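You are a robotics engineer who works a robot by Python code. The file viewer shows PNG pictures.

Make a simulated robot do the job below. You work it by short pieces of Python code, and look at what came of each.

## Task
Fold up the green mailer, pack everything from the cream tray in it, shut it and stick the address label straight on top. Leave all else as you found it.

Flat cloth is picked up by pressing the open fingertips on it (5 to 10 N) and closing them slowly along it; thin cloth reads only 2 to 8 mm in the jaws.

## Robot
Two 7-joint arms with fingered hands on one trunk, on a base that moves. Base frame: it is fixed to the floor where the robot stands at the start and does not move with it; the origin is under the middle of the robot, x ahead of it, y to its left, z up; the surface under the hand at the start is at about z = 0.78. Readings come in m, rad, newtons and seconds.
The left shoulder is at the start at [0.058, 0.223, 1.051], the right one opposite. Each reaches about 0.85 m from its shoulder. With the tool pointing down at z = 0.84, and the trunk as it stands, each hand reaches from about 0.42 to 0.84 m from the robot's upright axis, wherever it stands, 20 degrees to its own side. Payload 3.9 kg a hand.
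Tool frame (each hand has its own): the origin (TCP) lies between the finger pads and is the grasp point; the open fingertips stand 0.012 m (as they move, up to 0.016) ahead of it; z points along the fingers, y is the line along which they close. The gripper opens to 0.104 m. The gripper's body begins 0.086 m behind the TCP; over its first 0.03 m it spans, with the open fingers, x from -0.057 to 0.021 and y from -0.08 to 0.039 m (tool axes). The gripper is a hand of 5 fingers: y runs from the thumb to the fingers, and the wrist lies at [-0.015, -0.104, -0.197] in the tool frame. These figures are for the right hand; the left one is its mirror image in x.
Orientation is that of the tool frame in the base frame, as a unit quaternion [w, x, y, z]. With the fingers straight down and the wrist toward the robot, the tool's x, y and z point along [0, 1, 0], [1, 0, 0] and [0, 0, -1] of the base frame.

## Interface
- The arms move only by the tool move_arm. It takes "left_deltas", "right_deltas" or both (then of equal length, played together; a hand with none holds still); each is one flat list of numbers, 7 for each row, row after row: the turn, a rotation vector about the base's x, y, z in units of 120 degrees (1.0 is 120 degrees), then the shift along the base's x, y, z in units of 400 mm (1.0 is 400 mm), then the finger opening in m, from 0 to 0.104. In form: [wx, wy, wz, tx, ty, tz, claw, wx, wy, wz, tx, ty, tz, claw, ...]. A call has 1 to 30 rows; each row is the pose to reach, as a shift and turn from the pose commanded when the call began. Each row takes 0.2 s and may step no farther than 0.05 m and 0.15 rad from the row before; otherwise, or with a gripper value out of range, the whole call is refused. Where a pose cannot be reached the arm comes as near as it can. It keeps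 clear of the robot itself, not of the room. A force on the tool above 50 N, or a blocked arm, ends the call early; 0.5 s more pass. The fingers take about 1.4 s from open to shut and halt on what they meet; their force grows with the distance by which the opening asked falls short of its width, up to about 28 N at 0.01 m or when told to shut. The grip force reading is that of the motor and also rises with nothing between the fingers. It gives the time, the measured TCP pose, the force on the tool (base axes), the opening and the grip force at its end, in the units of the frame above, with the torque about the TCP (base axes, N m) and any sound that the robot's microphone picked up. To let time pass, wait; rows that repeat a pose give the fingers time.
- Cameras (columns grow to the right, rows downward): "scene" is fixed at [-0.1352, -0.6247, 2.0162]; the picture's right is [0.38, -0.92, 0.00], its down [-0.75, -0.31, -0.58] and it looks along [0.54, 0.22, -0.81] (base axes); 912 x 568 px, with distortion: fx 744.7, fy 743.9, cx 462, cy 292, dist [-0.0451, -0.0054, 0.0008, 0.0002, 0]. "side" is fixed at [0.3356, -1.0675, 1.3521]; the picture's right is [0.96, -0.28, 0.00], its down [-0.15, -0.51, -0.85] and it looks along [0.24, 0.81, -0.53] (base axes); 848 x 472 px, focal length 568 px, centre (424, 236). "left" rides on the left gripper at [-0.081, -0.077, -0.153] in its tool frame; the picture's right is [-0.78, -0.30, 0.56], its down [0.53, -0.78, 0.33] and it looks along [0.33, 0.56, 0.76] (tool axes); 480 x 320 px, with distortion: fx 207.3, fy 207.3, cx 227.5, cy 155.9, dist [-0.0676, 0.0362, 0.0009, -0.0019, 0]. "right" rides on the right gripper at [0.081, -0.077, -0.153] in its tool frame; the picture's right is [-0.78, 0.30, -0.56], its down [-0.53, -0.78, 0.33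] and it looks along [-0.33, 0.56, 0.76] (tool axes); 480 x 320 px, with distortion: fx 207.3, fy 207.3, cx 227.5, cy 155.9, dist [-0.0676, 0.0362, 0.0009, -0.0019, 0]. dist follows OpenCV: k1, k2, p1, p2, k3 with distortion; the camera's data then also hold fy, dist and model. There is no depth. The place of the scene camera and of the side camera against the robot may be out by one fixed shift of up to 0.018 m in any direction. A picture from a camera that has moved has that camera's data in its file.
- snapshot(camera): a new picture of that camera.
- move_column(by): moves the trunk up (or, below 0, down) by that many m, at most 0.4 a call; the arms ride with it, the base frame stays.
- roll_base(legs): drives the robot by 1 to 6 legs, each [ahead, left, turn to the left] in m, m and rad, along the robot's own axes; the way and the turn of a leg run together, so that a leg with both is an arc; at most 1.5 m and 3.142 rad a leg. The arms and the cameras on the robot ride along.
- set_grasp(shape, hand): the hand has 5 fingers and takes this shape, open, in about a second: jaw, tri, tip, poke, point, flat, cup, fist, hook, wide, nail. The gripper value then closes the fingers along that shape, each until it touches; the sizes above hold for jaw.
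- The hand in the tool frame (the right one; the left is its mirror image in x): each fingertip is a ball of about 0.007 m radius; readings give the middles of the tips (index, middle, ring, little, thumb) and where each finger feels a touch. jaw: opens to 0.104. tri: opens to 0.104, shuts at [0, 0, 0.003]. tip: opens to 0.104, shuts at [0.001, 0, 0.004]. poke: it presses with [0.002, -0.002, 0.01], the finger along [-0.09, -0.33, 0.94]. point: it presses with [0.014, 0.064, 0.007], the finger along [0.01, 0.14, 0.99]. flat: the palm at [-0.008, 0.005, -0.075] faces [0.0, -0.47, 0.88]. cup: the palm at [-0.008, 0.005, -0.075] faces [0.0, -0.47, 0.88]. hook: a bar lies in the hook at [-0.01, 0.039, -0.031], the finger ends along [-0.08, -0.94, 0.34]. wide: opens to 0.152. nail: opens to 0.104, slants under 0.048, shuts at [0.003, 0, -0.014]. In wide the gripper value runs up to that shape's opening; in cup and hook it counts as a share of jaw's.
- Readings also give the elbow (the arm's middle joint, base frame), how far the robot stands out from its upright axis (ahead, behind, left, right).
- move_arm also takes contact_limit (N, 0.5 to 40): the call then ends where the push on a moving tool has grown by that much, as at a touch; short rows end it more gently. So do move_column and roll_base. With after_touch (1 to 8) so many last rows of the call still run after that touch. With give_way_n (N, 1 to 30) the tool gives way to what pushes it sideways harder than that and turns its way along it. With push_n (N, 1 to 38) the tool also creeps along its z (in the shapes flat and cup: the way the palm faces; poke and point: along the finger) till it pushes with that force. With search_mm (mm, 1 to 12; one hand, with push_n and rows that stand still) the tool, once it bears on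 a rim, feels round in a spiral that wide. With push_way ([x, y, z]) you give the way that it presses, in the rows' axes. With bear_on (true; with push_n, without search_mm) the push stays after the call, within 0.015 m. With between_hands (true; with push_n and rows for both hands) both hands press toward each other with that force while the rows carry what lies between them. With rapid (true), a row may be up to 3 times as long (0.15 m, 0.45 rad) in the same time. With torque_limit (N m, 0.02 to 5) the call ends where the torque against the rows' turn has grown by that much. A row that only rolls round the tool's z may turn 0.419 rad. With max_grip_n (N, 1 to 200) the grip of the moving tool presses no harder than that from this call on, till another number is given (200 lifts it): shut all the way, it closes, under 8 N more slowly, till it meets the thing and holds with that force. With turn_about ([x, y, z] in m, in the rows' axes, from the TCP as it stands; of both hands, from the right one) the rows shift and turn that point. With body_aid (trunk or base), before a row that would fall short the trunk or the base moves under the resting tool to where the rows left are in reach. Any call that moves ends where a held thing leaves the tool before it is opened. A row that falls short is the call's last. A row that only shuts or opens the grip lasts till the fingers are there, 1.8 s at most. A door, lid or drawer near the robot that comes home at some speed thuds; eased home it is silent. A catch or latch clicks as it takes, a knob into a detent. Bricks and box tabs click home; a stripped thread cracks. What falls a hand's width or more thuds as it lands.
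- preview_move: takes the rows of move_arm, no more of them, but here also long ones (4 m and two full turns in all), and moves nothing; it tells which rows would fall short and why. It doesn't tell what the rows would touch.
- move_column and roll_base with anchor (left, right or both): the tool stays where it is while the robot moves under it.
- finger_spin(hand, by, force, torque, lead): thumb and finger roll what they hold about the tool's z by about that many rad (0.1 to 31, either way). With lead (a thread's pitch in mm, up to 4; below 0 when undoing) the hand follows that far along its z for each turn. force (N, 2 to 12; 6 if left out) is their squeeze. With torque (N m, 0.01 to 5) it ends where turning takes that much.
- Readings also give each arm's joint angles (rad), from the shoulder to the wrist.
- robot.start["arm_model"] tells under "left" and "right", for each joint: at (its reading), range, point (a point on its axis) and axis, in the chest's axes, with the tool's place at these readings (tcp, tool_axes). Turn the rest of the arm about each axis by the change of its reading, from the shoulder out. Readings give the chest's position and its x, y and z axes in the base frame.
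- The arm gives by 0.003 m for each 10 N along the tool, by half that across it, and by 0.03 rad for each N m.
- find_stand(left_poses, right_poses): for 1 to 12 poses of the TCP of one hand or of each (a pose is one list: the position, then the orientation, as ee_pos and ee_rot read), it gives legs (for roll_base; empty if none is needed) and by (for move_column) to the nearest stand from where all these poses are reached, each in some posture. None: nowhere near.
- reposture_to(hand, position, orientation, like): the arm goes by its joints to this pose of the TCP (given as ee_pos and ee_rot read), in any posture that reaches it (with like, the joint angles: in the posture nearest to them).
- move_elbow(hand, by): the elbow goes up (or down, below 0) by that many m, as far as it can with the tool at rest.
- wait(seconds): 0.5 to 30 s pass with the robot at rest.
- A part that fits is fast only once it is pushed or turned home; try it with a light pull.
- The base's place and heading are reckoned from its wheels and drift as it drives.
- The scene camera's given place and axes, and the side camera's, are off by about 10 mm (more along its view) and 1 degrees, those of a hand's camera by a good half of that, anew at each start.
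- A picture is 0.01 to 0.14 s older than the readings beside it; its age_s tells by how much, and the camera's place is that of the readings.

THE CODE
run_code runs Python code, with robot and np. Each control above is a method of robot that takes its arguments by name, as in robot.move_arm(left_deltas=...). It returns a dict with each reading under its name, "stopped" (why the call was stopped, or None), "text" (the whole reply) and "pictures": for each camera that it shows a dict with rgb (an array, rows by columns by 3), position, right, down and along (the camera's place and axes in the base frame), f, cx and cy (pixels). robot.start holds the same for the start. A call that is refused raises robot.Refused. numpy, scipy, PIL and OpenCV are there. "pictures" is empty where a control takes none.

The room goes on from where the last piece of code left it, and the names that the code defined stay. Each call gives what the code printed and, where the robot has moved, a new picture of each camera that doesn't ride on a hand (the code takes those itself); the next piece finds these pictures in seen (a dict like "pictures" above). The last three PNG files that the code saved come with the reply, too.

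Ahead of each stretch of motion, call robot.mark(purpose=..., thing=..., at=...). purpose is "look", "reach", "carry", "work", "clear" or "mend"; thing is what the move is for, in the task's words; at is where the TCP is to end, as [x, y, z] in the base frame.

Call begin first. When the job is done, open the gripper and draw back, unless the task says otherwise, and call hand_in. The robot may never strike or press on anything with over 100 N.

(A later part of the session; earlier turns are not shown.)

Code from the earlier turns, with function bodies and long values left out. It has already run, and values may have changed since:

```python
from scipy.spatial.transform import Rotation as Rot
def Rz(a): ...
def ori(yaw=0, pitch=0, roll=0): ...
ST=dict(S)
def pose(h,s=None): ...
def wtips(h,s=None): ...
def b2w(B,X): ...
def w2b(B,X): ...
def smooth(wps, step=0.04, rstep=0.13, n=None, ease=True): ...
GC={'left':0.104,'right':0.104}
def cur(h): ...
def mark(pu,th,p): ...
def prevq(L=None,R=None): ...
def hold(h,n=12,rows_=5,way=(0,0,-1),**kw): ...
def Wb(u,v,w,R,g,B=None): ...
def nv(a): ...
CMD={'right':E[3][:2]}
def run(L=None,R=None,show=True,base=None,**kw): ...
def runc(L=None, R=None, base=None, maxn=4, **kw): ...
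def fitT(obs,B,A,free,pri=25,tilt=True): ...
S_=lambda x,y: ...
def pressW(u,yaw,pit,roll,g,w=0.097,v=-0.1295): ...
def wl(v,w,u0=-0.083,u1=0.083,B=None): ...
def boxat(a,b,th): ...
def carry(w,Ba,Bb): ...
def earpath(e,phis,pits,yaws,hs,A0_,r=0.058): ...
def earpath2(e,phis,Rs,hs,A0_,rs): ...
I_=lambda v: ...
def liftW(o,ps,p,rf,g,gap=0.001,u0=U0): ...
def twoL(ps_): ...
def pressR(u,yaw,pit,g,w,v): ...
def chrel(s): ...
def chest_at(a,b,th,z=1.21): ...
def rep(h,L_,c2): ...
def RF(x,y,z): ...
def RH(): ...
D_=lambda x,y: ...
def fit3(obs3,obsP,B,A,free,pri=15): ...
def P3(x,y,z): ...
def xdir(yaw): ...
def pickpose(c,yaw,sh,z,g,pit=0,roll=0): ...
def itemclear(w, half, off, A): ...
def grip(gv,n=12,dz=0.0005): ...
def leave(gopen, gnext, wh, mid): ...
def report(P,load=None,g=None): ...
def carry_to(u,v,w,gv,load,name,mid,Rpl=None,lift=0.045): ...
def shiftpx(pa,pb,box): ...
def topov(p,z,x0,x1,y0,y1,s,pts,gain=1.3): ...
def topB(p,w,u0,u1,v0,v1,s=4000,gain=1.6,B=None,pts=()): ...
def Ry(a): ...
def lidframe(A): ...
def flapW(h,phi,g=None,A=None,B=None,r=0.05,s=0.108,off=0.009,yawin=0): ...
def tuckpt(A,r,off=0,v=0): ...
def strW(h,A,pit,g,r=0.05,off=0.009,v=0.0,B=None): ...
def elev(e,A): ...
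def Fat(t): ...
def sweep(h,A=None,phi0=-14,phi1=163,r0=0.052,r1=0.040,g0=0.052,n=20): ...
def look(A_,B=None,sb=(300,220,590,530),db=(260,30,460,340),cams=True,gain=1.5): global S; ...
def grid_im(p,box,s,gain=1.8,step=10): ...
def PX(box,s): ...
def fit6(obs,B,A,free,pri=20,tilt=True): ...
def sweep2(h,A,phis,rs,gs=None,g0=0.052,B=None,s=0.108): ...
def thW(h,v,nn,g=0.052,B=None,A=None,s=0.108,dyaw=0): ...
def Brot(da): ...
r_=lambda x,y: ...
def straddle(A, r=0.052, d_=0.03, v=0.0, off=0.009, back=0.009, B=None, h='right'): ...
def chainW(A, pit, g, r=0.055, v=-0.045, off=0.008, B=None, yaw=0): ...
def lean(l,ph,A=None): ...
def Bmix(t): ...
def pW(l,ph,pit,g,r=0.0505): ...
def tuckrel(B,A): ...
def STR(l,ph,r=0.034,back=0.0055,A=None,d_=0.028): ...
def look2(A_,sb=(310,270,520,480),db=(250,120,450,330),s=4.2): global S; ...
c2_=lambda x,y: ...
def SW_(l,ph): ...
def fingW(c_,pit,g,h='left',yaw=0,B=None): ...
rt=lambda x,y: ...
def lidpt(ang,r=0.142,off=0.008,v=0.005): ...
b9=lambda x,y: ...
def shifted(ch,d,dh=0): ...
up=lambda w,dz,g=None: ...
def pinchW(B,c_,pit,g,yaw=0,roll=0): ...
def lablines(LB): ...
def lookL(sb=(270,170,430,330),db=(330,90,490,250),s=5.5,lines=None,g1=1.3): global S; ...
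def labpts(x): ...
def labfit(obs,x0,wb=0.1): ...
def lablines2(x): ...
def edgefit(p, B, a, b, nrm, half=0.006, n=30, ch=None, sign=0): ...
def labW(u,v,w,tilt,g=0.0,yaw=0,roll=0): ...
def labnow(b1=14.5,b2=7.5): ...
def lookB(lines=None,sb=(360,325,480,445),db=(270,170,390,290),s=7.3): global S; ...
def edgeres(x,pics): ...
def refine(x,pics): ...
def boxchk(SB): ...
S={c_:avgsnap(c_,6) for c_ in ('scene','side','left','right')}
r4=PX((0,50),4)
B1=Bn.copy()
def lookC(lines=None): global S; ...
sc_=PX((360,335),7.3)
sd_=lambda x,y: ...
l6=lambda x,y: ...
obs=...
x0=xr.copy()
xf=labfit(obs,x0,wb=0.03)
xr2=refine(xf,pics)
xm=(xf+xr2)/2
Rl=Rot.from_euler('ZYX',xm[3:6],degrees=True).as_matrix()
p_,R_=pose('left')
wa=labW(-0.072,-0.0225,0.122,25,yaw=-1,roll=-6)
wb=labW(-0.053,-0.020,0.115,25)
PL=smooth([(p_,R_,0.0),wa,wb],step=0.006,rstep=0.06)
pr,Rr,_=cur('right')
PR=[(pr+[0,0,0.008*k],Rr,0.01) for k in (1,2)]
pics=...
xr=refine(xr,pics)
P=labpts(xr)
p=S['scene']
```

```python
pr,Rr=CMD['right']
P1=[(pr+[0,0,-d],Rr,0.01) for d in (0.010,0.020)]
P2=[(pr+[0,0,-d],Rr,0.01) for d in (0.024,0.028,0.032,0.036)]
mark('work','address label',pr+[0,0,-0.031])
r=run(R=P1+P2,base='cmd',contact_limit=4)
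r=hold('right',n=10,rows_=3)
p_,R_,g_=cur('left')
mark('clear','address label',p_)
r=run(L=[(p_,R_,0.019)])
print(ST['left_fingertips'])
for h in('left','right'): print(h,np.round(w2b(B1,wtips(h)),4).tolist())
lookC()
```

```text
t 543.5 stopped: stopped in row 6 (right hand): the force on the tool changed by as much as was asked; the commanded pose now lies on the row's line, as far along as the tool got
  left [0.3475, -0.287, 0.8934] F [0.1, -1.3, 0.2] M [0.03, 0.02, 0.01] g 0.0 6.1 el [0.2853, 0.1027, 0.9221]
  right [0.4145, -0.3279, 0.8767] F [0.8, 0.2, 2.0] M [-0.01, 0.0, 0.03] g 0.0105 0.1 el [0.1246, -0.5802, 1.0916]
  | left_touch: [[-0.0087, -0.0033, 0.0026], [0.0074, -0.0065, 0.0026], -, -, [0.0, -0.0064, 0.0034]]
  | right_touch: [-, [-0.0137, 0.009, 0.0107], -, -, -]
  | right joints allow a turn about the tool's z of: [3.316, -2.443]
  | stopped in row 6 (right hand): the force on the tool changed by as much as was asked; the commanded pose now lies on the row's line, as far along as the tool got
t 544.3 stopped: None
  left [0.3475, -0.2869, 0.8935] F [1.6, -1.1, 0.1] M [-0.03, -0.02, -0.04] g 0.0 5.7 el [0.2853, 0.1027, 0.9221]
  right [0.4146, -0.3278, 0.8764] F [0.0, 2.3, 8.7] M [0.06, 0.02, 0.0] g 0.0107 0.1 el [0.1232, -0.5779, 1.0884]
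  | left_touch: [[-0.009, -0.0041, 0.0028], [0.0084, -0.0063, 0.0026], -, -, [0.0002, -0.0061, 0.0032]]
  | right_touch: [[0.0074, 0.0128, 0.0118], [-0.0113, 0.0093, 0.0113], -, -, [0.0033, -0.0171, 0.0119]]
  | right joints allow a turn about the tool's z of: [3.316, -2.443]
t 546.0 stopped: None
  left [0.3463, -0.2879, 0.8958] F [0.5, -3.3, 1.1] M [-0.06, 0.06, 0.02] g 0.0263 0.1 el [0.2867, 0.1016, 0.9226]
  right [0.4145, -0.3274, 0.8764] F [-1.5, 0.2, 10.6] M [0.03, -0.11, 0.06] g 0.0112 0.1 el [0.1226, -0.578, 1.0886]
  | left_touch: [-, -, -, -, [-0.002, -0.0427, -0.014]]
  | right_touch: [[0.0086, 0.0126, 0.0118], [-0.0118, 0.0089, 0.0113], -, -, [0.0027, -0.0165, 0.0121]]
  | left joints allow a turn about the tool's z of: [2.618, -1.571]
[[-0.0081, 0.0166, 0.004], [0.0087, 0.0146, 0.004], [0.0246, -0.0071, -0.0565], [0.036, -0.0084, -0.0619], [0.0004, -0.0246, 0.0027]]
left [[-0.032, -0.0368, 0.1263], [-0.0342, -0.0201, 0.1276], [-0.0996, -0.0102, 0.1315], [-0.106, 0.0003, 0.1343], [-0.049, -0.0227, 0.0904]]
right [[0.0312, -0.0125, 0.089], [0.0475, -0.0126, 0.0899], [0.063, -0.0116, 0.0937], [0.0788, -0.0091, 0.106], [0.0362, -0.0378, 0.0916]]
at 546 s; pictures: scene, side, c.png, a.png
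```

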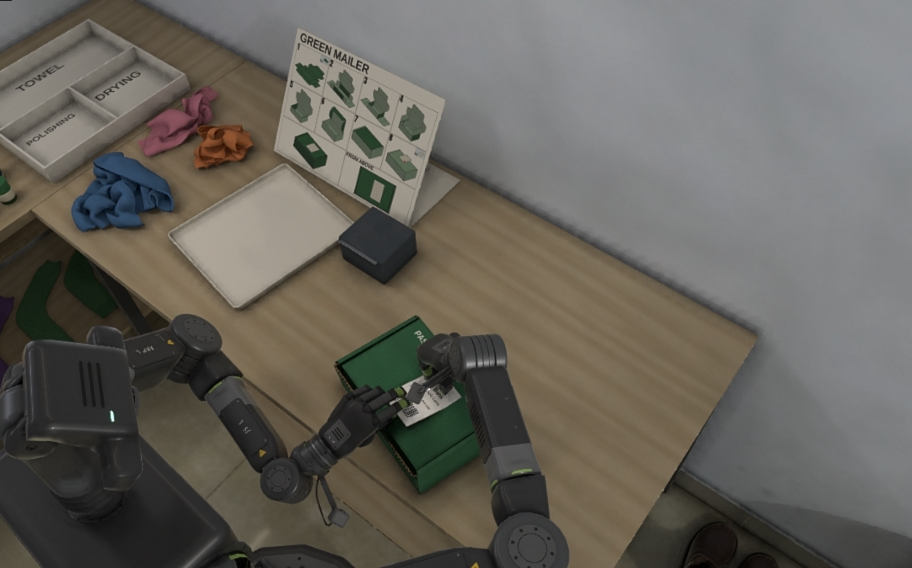

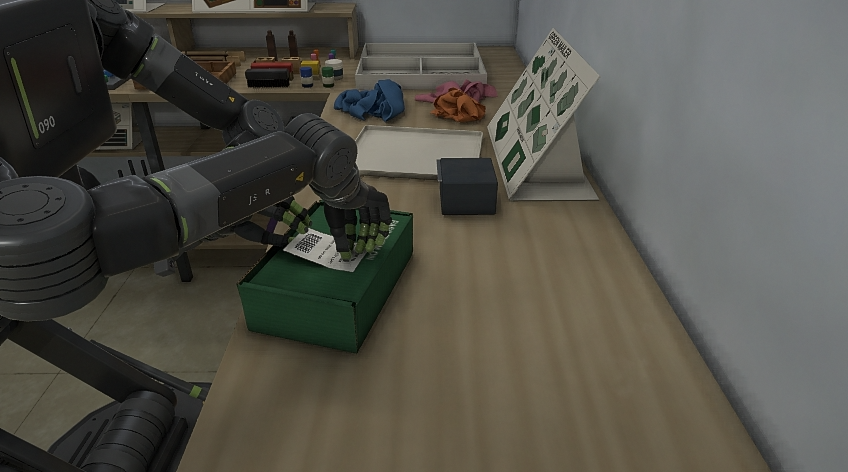

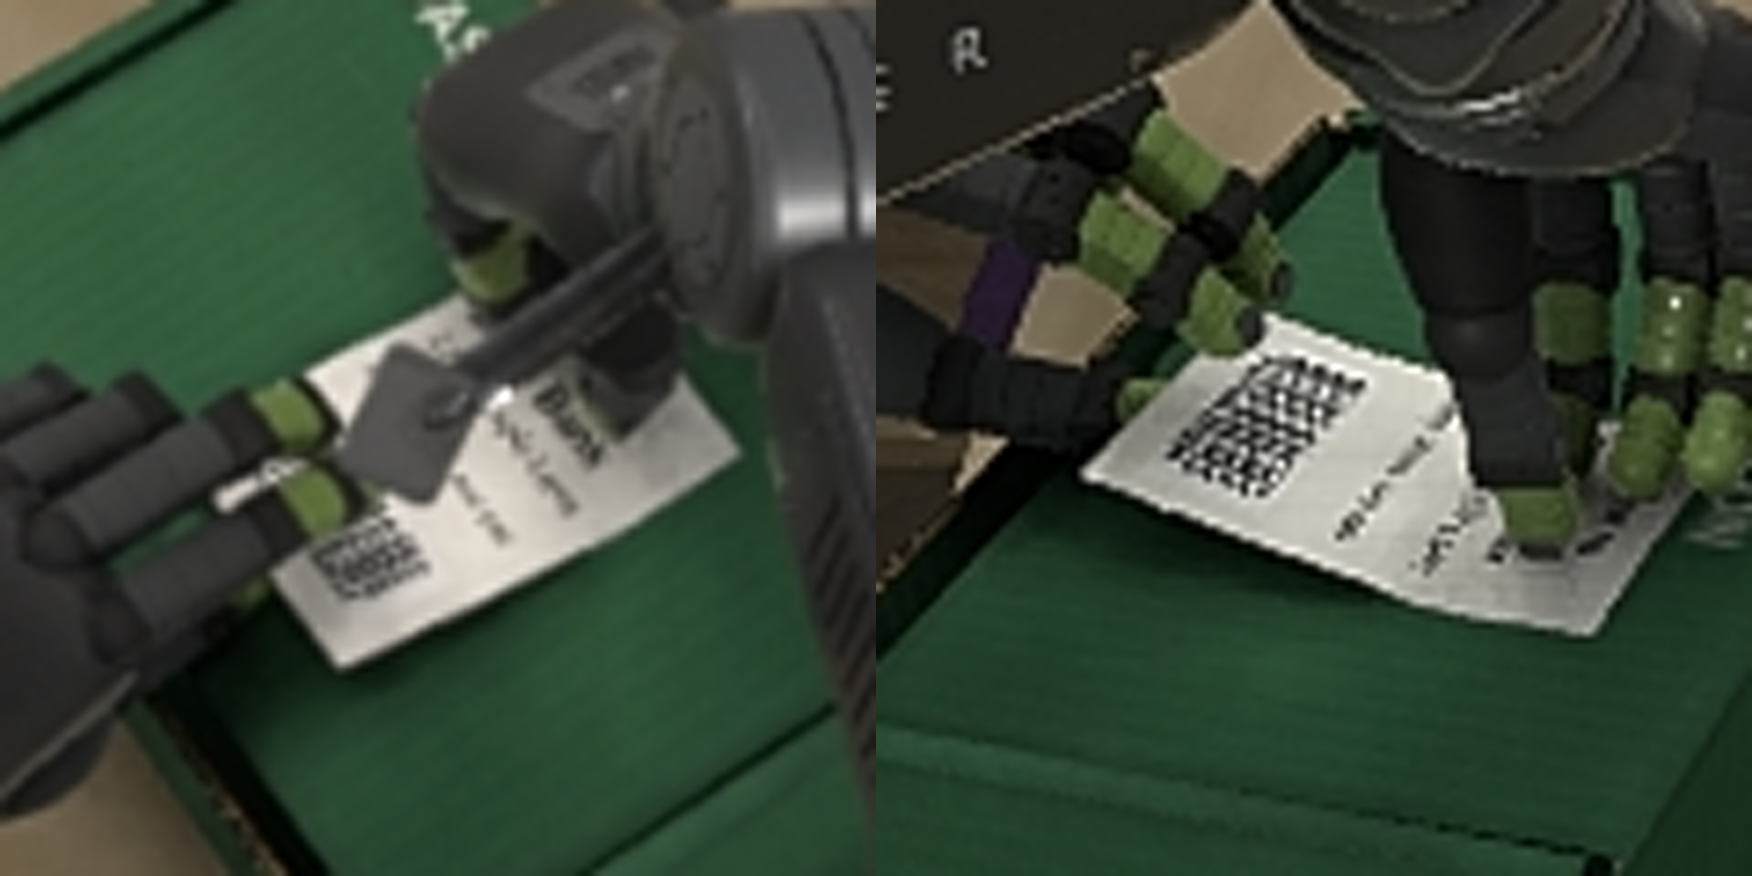

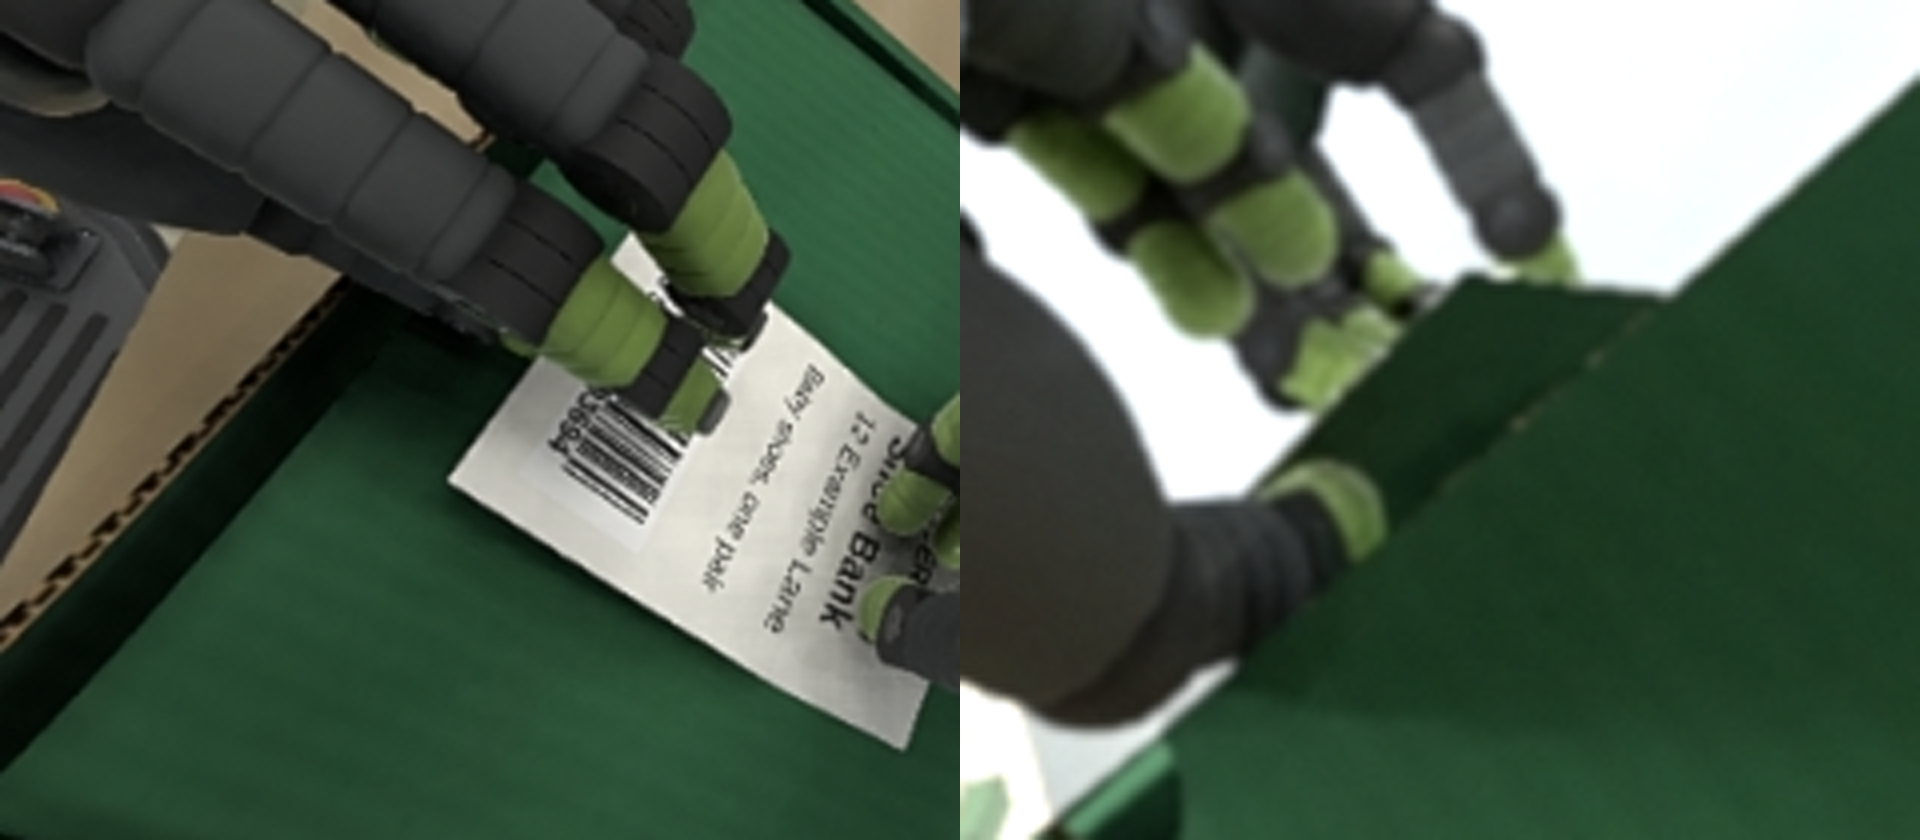

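```python
p_,R_=pose('left'); Rb=Rz(B1[2])
P=[(p_+Rb@np.array(d),R_,0.019) for d in ([0,0,0.004],[-0.003,0,0.008],[-0.010,0,0.009],[-0.018,0,0.010],[-0.028,0,0.012])]
mark('clear','address label',P[-1][0])
r=run(L=P,contact_limit=5)
for h in('left','right'): print(h,np.round(w2b(B1,wtips(h)),4).tolist())
lookC()
```

```text
t 548.4 stopped: None
  left [0.3231, -0.2727, 0.9063] F [-0.4, -0.2, 0.5] M [0.0, -0.01, 0.02] g 0.0191 0.0 el [0.2805, 0.1106, 0.915]
  right [0.4148, -0.3276, 0.877] F [-1.4, 1.2, 11.2] M [0.09, -0.07, 0.01] g 0.0092 0.1 el [0.1226, -0.578, 1.0886]
  | right_touch: [[0.0085, 0.0127, 0.0116], [-0.0116, 0.01, 0.0121], -, -, -]
  | left joints allow a turn about the tool's z of: [2.793, -1.571]
left [[-0.0597, -0.0363, 0.1367], [-0.0619, -0.0195, 0.1381], [-0.1272, -0.0097, 0.1424], [-0.1336, 0.0008, 0.1453], [-0.0745, -0.0235, 0.1071]]
right [[0.0313, -0.013, 0.0913], [0.0479, -0.0126, 0.0905], [0.0634, -0.0116, 0.0943], [0.0792, -0.0092, 0.1066], [0.0365, -0.0378, 0.0922]]
at 548 s; pictures: scene, side, c.png, a.png
```

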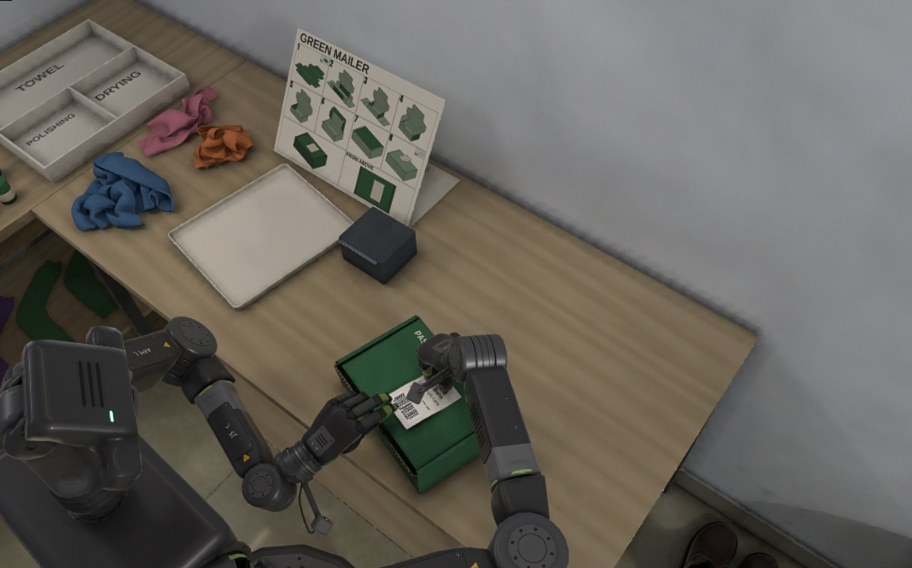

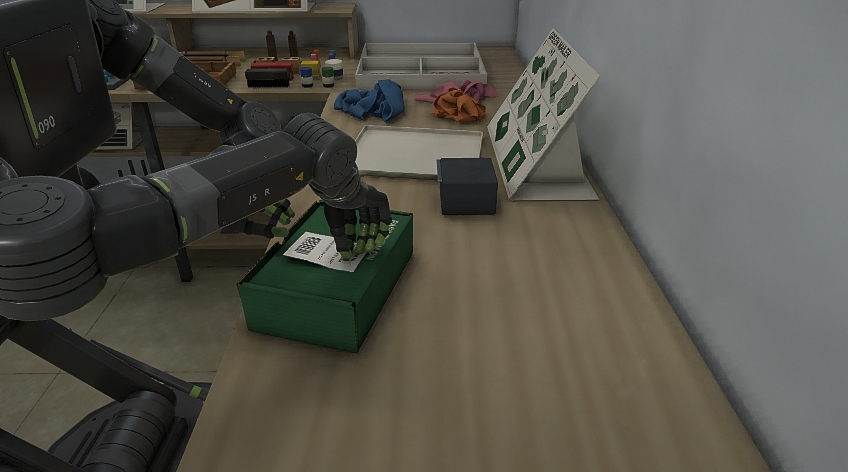

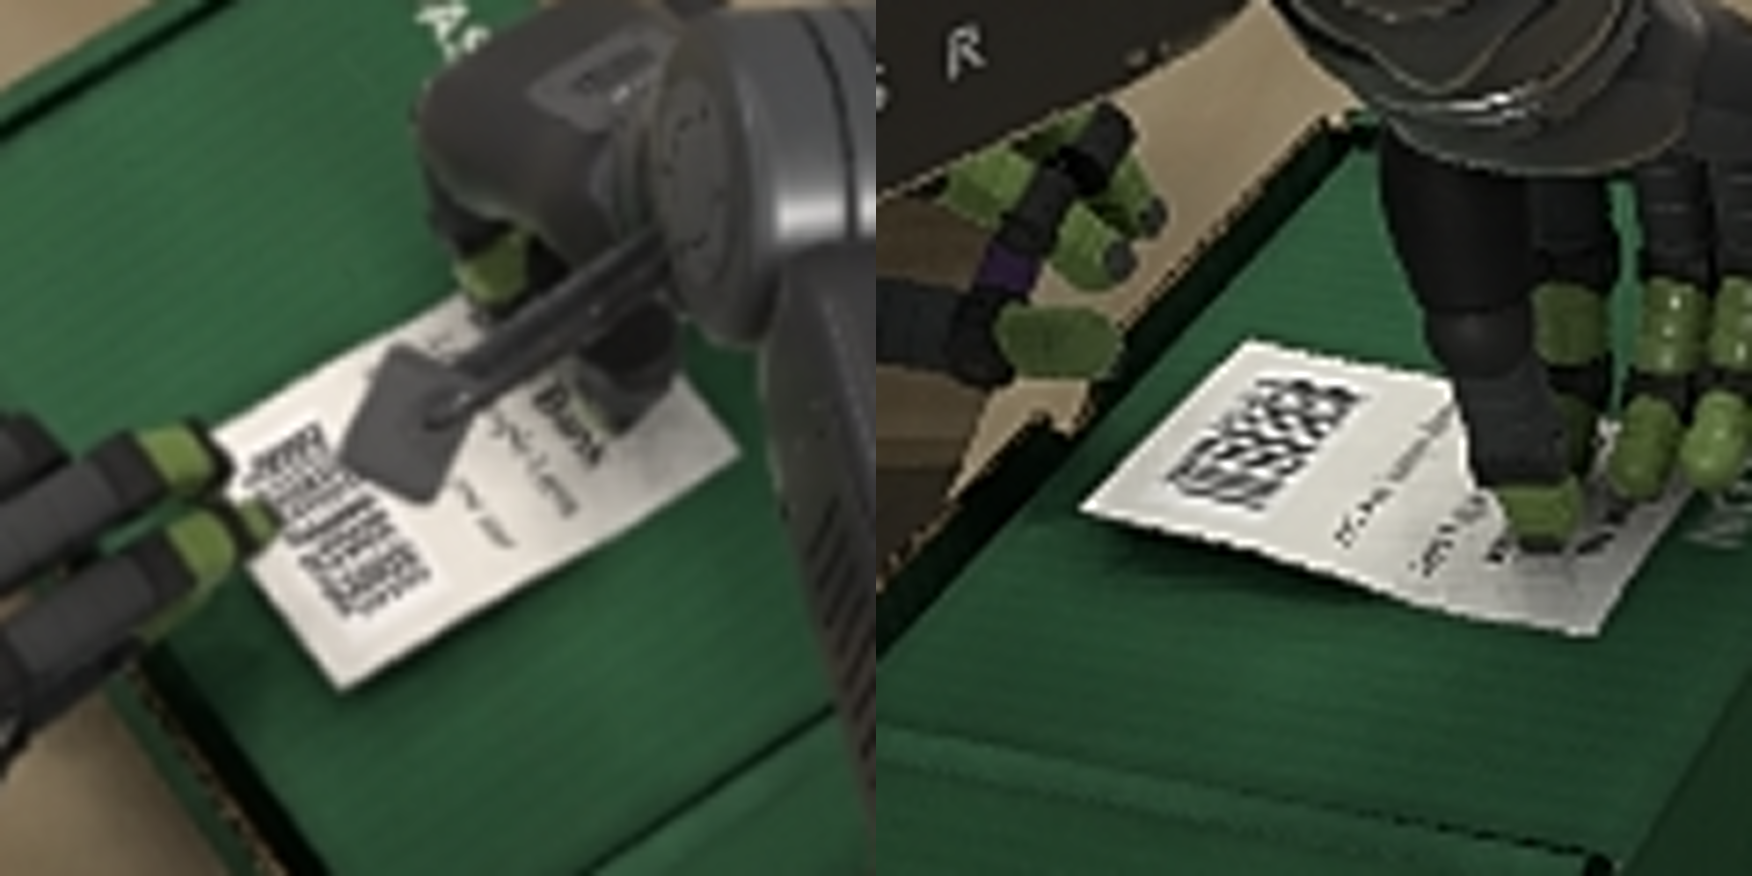

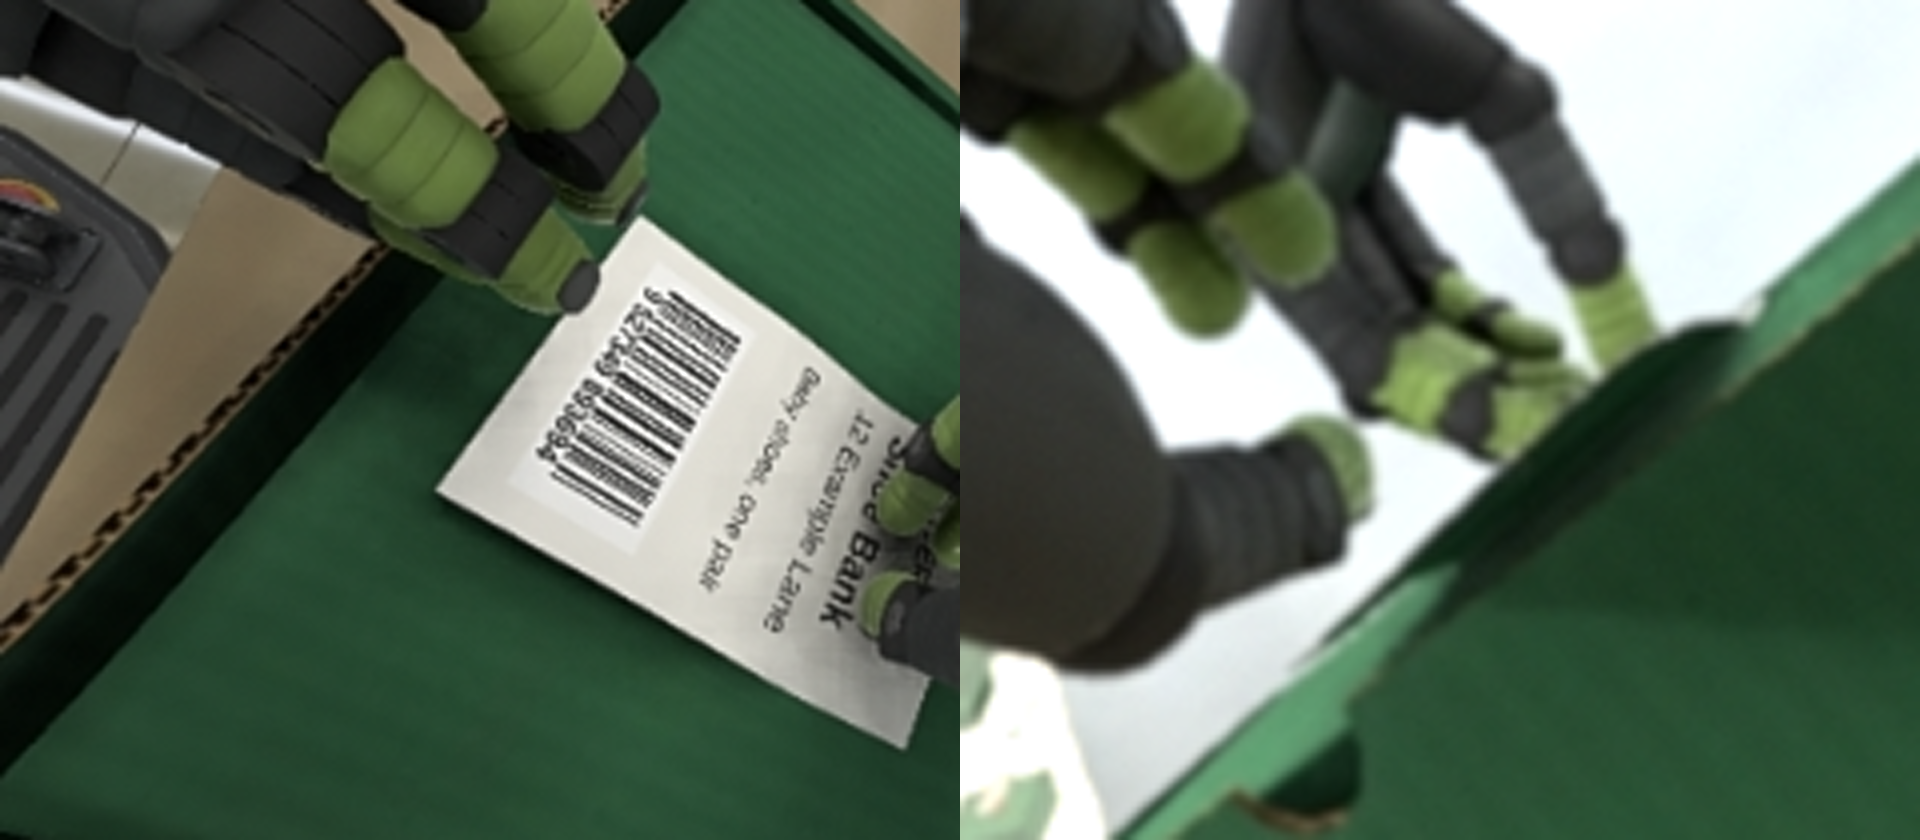

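```python
x0=np.r_[b2w(B1,[-0.057,-0.02,0.094]),B1[2],2,0,10,-13]
sc_=PX((360,335),7.3); sd_=lambda x,y:PX((255,185),7.3)(x-876,y)
obs=[(S['scene'],'R',3,sc_(741,453)),(S['scene'],'R',0,sc_(339,694)),(S['side'],'R',3,sd_(1596,637)),(S['side'],'R',0,sd_(1079,510)),(S['side'],'L',0,sd_(1247,338))]
xf=labfit(obs,x0,wb=0.03)
pics=[(S['scene'],[(('L',3),('R',3),.7,.95),(('R',0),('R',1),.1,.9),(('R',1),('R',2),.1,.9),(('R',2),('R',3),.1,.9),(('L',0),('L',1),.4,.9),(('L',1),('L',2),.1,.7),(('R',0),('L',0),.05,.45)]),
      (S['side'],[(('R',2),('R',3),.1,.9),(('R',1),('R',2),.1,.9),(('L',1),('L',2),.05,.25),(('R',0),('R',1),.1,.9),(('L',0),('L',1),.1,.9),(('L',3),('R',3),.6,.95),(('R',0),('L',0),.05,.95)])]
xr=refine(xf,pics); print(np.round(xr,4),'yaw rel',xr[3]-B1[2])
P=labpts(xr)
for s in 'LR': print(s,np.round(w2b(B1,P[s]),4).tolist())
p=S['scene']; print('left',edgefit(p,B1,(-0.075,0.134,0.085),(0.075,0.134,0.085),(0,1,0),ch=0,sign=1),'lid front',edgefit(p,B1,(-0.082,-0.11,0.079),(-0.082,-0.05,0.079),(1,0,0),ch=1,sign=1,half=0.004))
def tipsT(g): return np.array([[-0.008,0.007+g/2,0.004],[0.009,0.007+g/2,0.004],[0,-0.008-g/2,0.003]])
def fingT(c_,pit,g,yaw=0,roll=0):
    R=ori(yaw,pit,roll); t=tipsT(g); return Wb(*(np.array(c_)-R@((t[0]+t[1])/2)),R,g)
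wa=fingT((-0.052,-0.023,0.142),45,0.05,roll=4); wb=fingT((-0.036,-0.02,0.125),28,0.078); wc=fingT((-0.034,-0.02,0.108),24,0.082); wd=fingT((-0.034,-0.02,0.082),24,0.082)
w0=cur('left'); print(np.round(Rot.from_matrix(ori(0,66,0).T@Rz(B1[2]).T@w0[1]).as_rotvec(degrees=True),1),np.round(Rot.from_matrix(ori(0,66,0).T@ori(0,66,11)).as_rotvec(degrees=True),1))
PL=smooth([w0,wa,wb,wc],step=0.02,rstep=0.09)
for w in PL+[wd]: print(np.round(w2b(B1,w[0]+tipsT(w[2])[[0,2]]@w[1].T),3).tolist(),round(w[2],3),np.round(w2b(B1,w[0]+w[1]@[-0.081,-0.077,-0.153]),3))
print('right cam',np.round(w2b(B1,S['right']['position']),3)); print(prevq(L=PL+[wd]))
```

```text
res [0.  0.4 0.1 0.2 0.1]
rms 0.25
[  0.3376  -0.2736   0.8739 -32.0833   2.3316  -2.2996   7.7626 -10.6971] yaw rel -0.1286029481084192
L [[-0.0575, 0.0189, 0.0904], [-0.0193, 0.0189, 0.0889], [0.0182, 0.0186, 0.0822], [0.0564, 0.0186, 0.0826]]
R [[-0.0575, -0.058, 0.0935], [-0.0194, -0.0581, 0.092], [0.0182, -0.0584, 0.0853], [0.0564, -0.0584, 0.0857]]
left (0.0002, 0.02, 0.0002) lid front (0.0009, -0.06, 0.0001)
[-2.6  8.8  8.4] [ 0.   4.5 10. ]
[[-0.06, -0.035, 0.138], [-0.077, -0.023, 0.105]] 0.023 [-0.237 -0.116  0.103]
[[-0.059, -0.035, 0.14], [-0.082, -0.022, 0.103]] 0.029 [-0.24  -0.115  0.117]
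[[-0.058, -0.034, 0.141], [-0.086, -0.021, 0.101]] 0.035 [-0.242 -0.113  0.132]
[[-0.056, -0.033, 0.141], [-0.092, -0.021, 0.099]] 0.041 [-0.243 -0.111  0.148]
[[-0.053, -0.032, 0.142], [-0.097, -0.02, 0.097]] 0.048 [-0.241 -0.108  0.165]
[[-0.049, -0.031, 0.141], [-0.103, -0.02, 0.095]] 0.056 [-0.237 -0.106  0.18 ]
[[-0.044, -0.03, 0.137], [-0.109, -0.02, 0.091]] 0.064 [-0.231 -0.104  0.192]
[[-0.04, -0.029, 0.132], [-0.114, -0.02, 0.087]] 0.072 [-0.224 -0.103  0.201]
[[-0.036, -0.028, 0.124], [-0.119, -0.02, 0.082]] 0.078 [-0.218 -0.101  0.206]
[[-0.034, -0.029, 0.108], [-0.123, -0.021, 0.069]] 0.082 [-0.212 -0.102  0.201]
[[-0.034, -0.029, 0.082], [-0.123, -0.021, 0.043]] 0.082 [-0.212 -0.102  0.175]
right cam [-0.046 -0.099  0.258]
every row is in reach
at 548 s; pictures: scene, side
```

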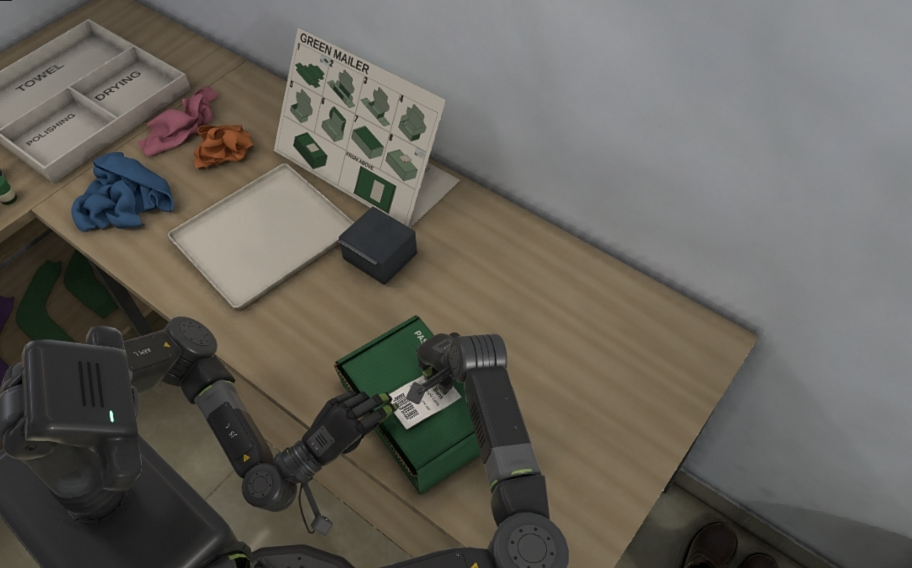

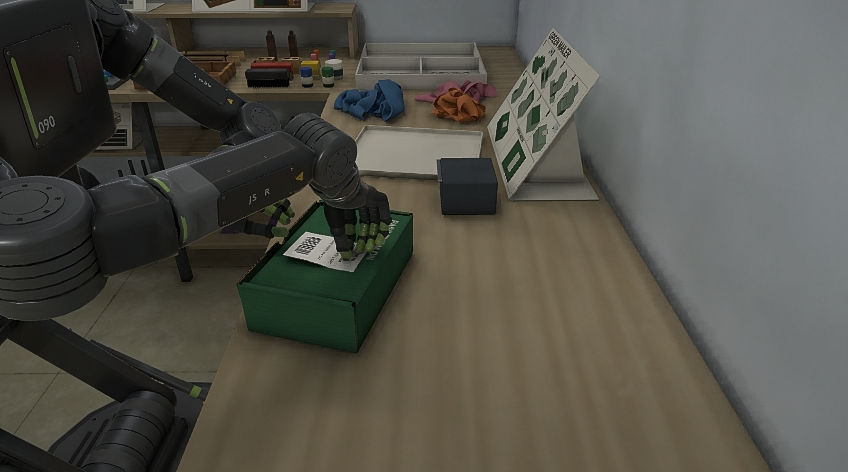

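```python
wa=fingT((-0.054,-0.023,0.148),45,0.05,roll=4); wb=fingT((-0.038,-0.02,0.128),28,0.078); wc=fingT((-0.036,-0.02,0.106),24,0.082); wd=fingT((-0.036,-0.02,0.080),24,0.082)
PL=smooth([w0,wa,wb,wc],step=0.02,rstep=0.1); P2=[(wc[0]+(wd[0]-wc[0])*k,wc[1],0.082) for k in np.linspace(0.2,1,5)]
mark('reach','address label',wc[0])
r=run(L=PL)
if not r['stopped']:
    mark('work','address label',wd[0]+[0,0,0.008])
    r=run(L=P2,base='cmd',contact_limit=5)
    GC['left']=0.082
    r=hold('left',n=9,rows_=4)
for h in('left','right'): print(h,np.round(w2b(B1,wtips(h)),4).tolist())
lookC()
```

```text
t 550.8 stopped: None
  left [0.3169, -0.2601, 0.8718] F [0.1, -0.5, 0.6] M [0.0, 0.04, -0.02] g 0.0838 0.1 el [0.2885, 0.1133, 0.9276]
  right [0.4158, -0.3278, 0.8777] F [-0.3, 1.7, 9.4] M [0.05, -0.07, -0.01] g 0.0103 0.0 el [0.1226, -0.578, 1.0886]
  | right_touch: [[0.0059, 0.013, 0.0118], [-0.0108, 0.0083, 0.0111], -, -, -]
  | left joints allow a turn about the tool's z of: [5.061, -0.873]
t 552.5 stopped: stopped in row 5 (left hand): the force on the tool changed by as much as was asked; the commanded pose now lies on the row's line, as far along as the tool got
  left [0.3161, -0.2612, 0.8527] F [0.5, -1.3, 0.9] M [0.01, -0.06, 0.04] g 0.0838 0.1 el [0.282, 0.1177, 0.9227]
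  right [0.4158, -0.3281, 0.8777] F [-0.8, -0.2, 10.1] M [0.04, -0.06, -0.02] g 0.0104 0.1 el [0.1226, -0.578, 1.0886]
  | left_touch: [-, [0.0095, 0.0499, 0.0117], -, -, -]
  | right_touch: [[0.006, 0.0134, 0.0123], [-0.0105, 0.0101, 0.0116], -, -, -]
  | left joints allow a turn about the tool's z of: [1.745, -0.873]
  | stopped in row 5 (left hand): the force on the tool changed by as much as was asked; the commanded pose now lies on the row's line, as far along as the tool got
t 553.9 stopped: None
  left [0.3165, -0.2608, 0.8518] F [-1.8, 1.0, 8.4] M [-0.15, -0.42, 0.02] g 0.0833 0.1 el [0.2819, 0.1218, 0.9184]
  right [0.4148, -0.3267, 0.8767] F [0.4, -0.7, 9.1] M [0.04, -0.12, 0.01] g 0.0111 0.0 el [0.1226, -0.578, 1.0886]
  | left_touch: [[-0.0088, 0.0465, 0.0087], [0.0098, 0.0499, 0.0108], -, -, -]
  | right_touch: [[0.0089, 0.0117, 0.0124], [-0.01, 0.0118, 0.0107], -, -, -]
  | left joints allow a turn about the tool's z of: [1.745, -1.047]
left [[-0.0371, -0.0287, 0.0864], [-0.0368, -0.0102, 0.0879], [-0.1127, 0.0046, 0.118], [-0.1162, 0.016, 0.1224], [-0.1255, -0.019, 0.0465]]
right [[0.0308, -0.013, 0.0901], [0.0469, -0.011, 0.0901], [0.0629, -0.0109, 0.0941], [0.0787, -0.0084, 0.1064], [0.0361, -0.037, 0.0919]]
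at 554 s; pictures: scene, side, c.png, a.png
```

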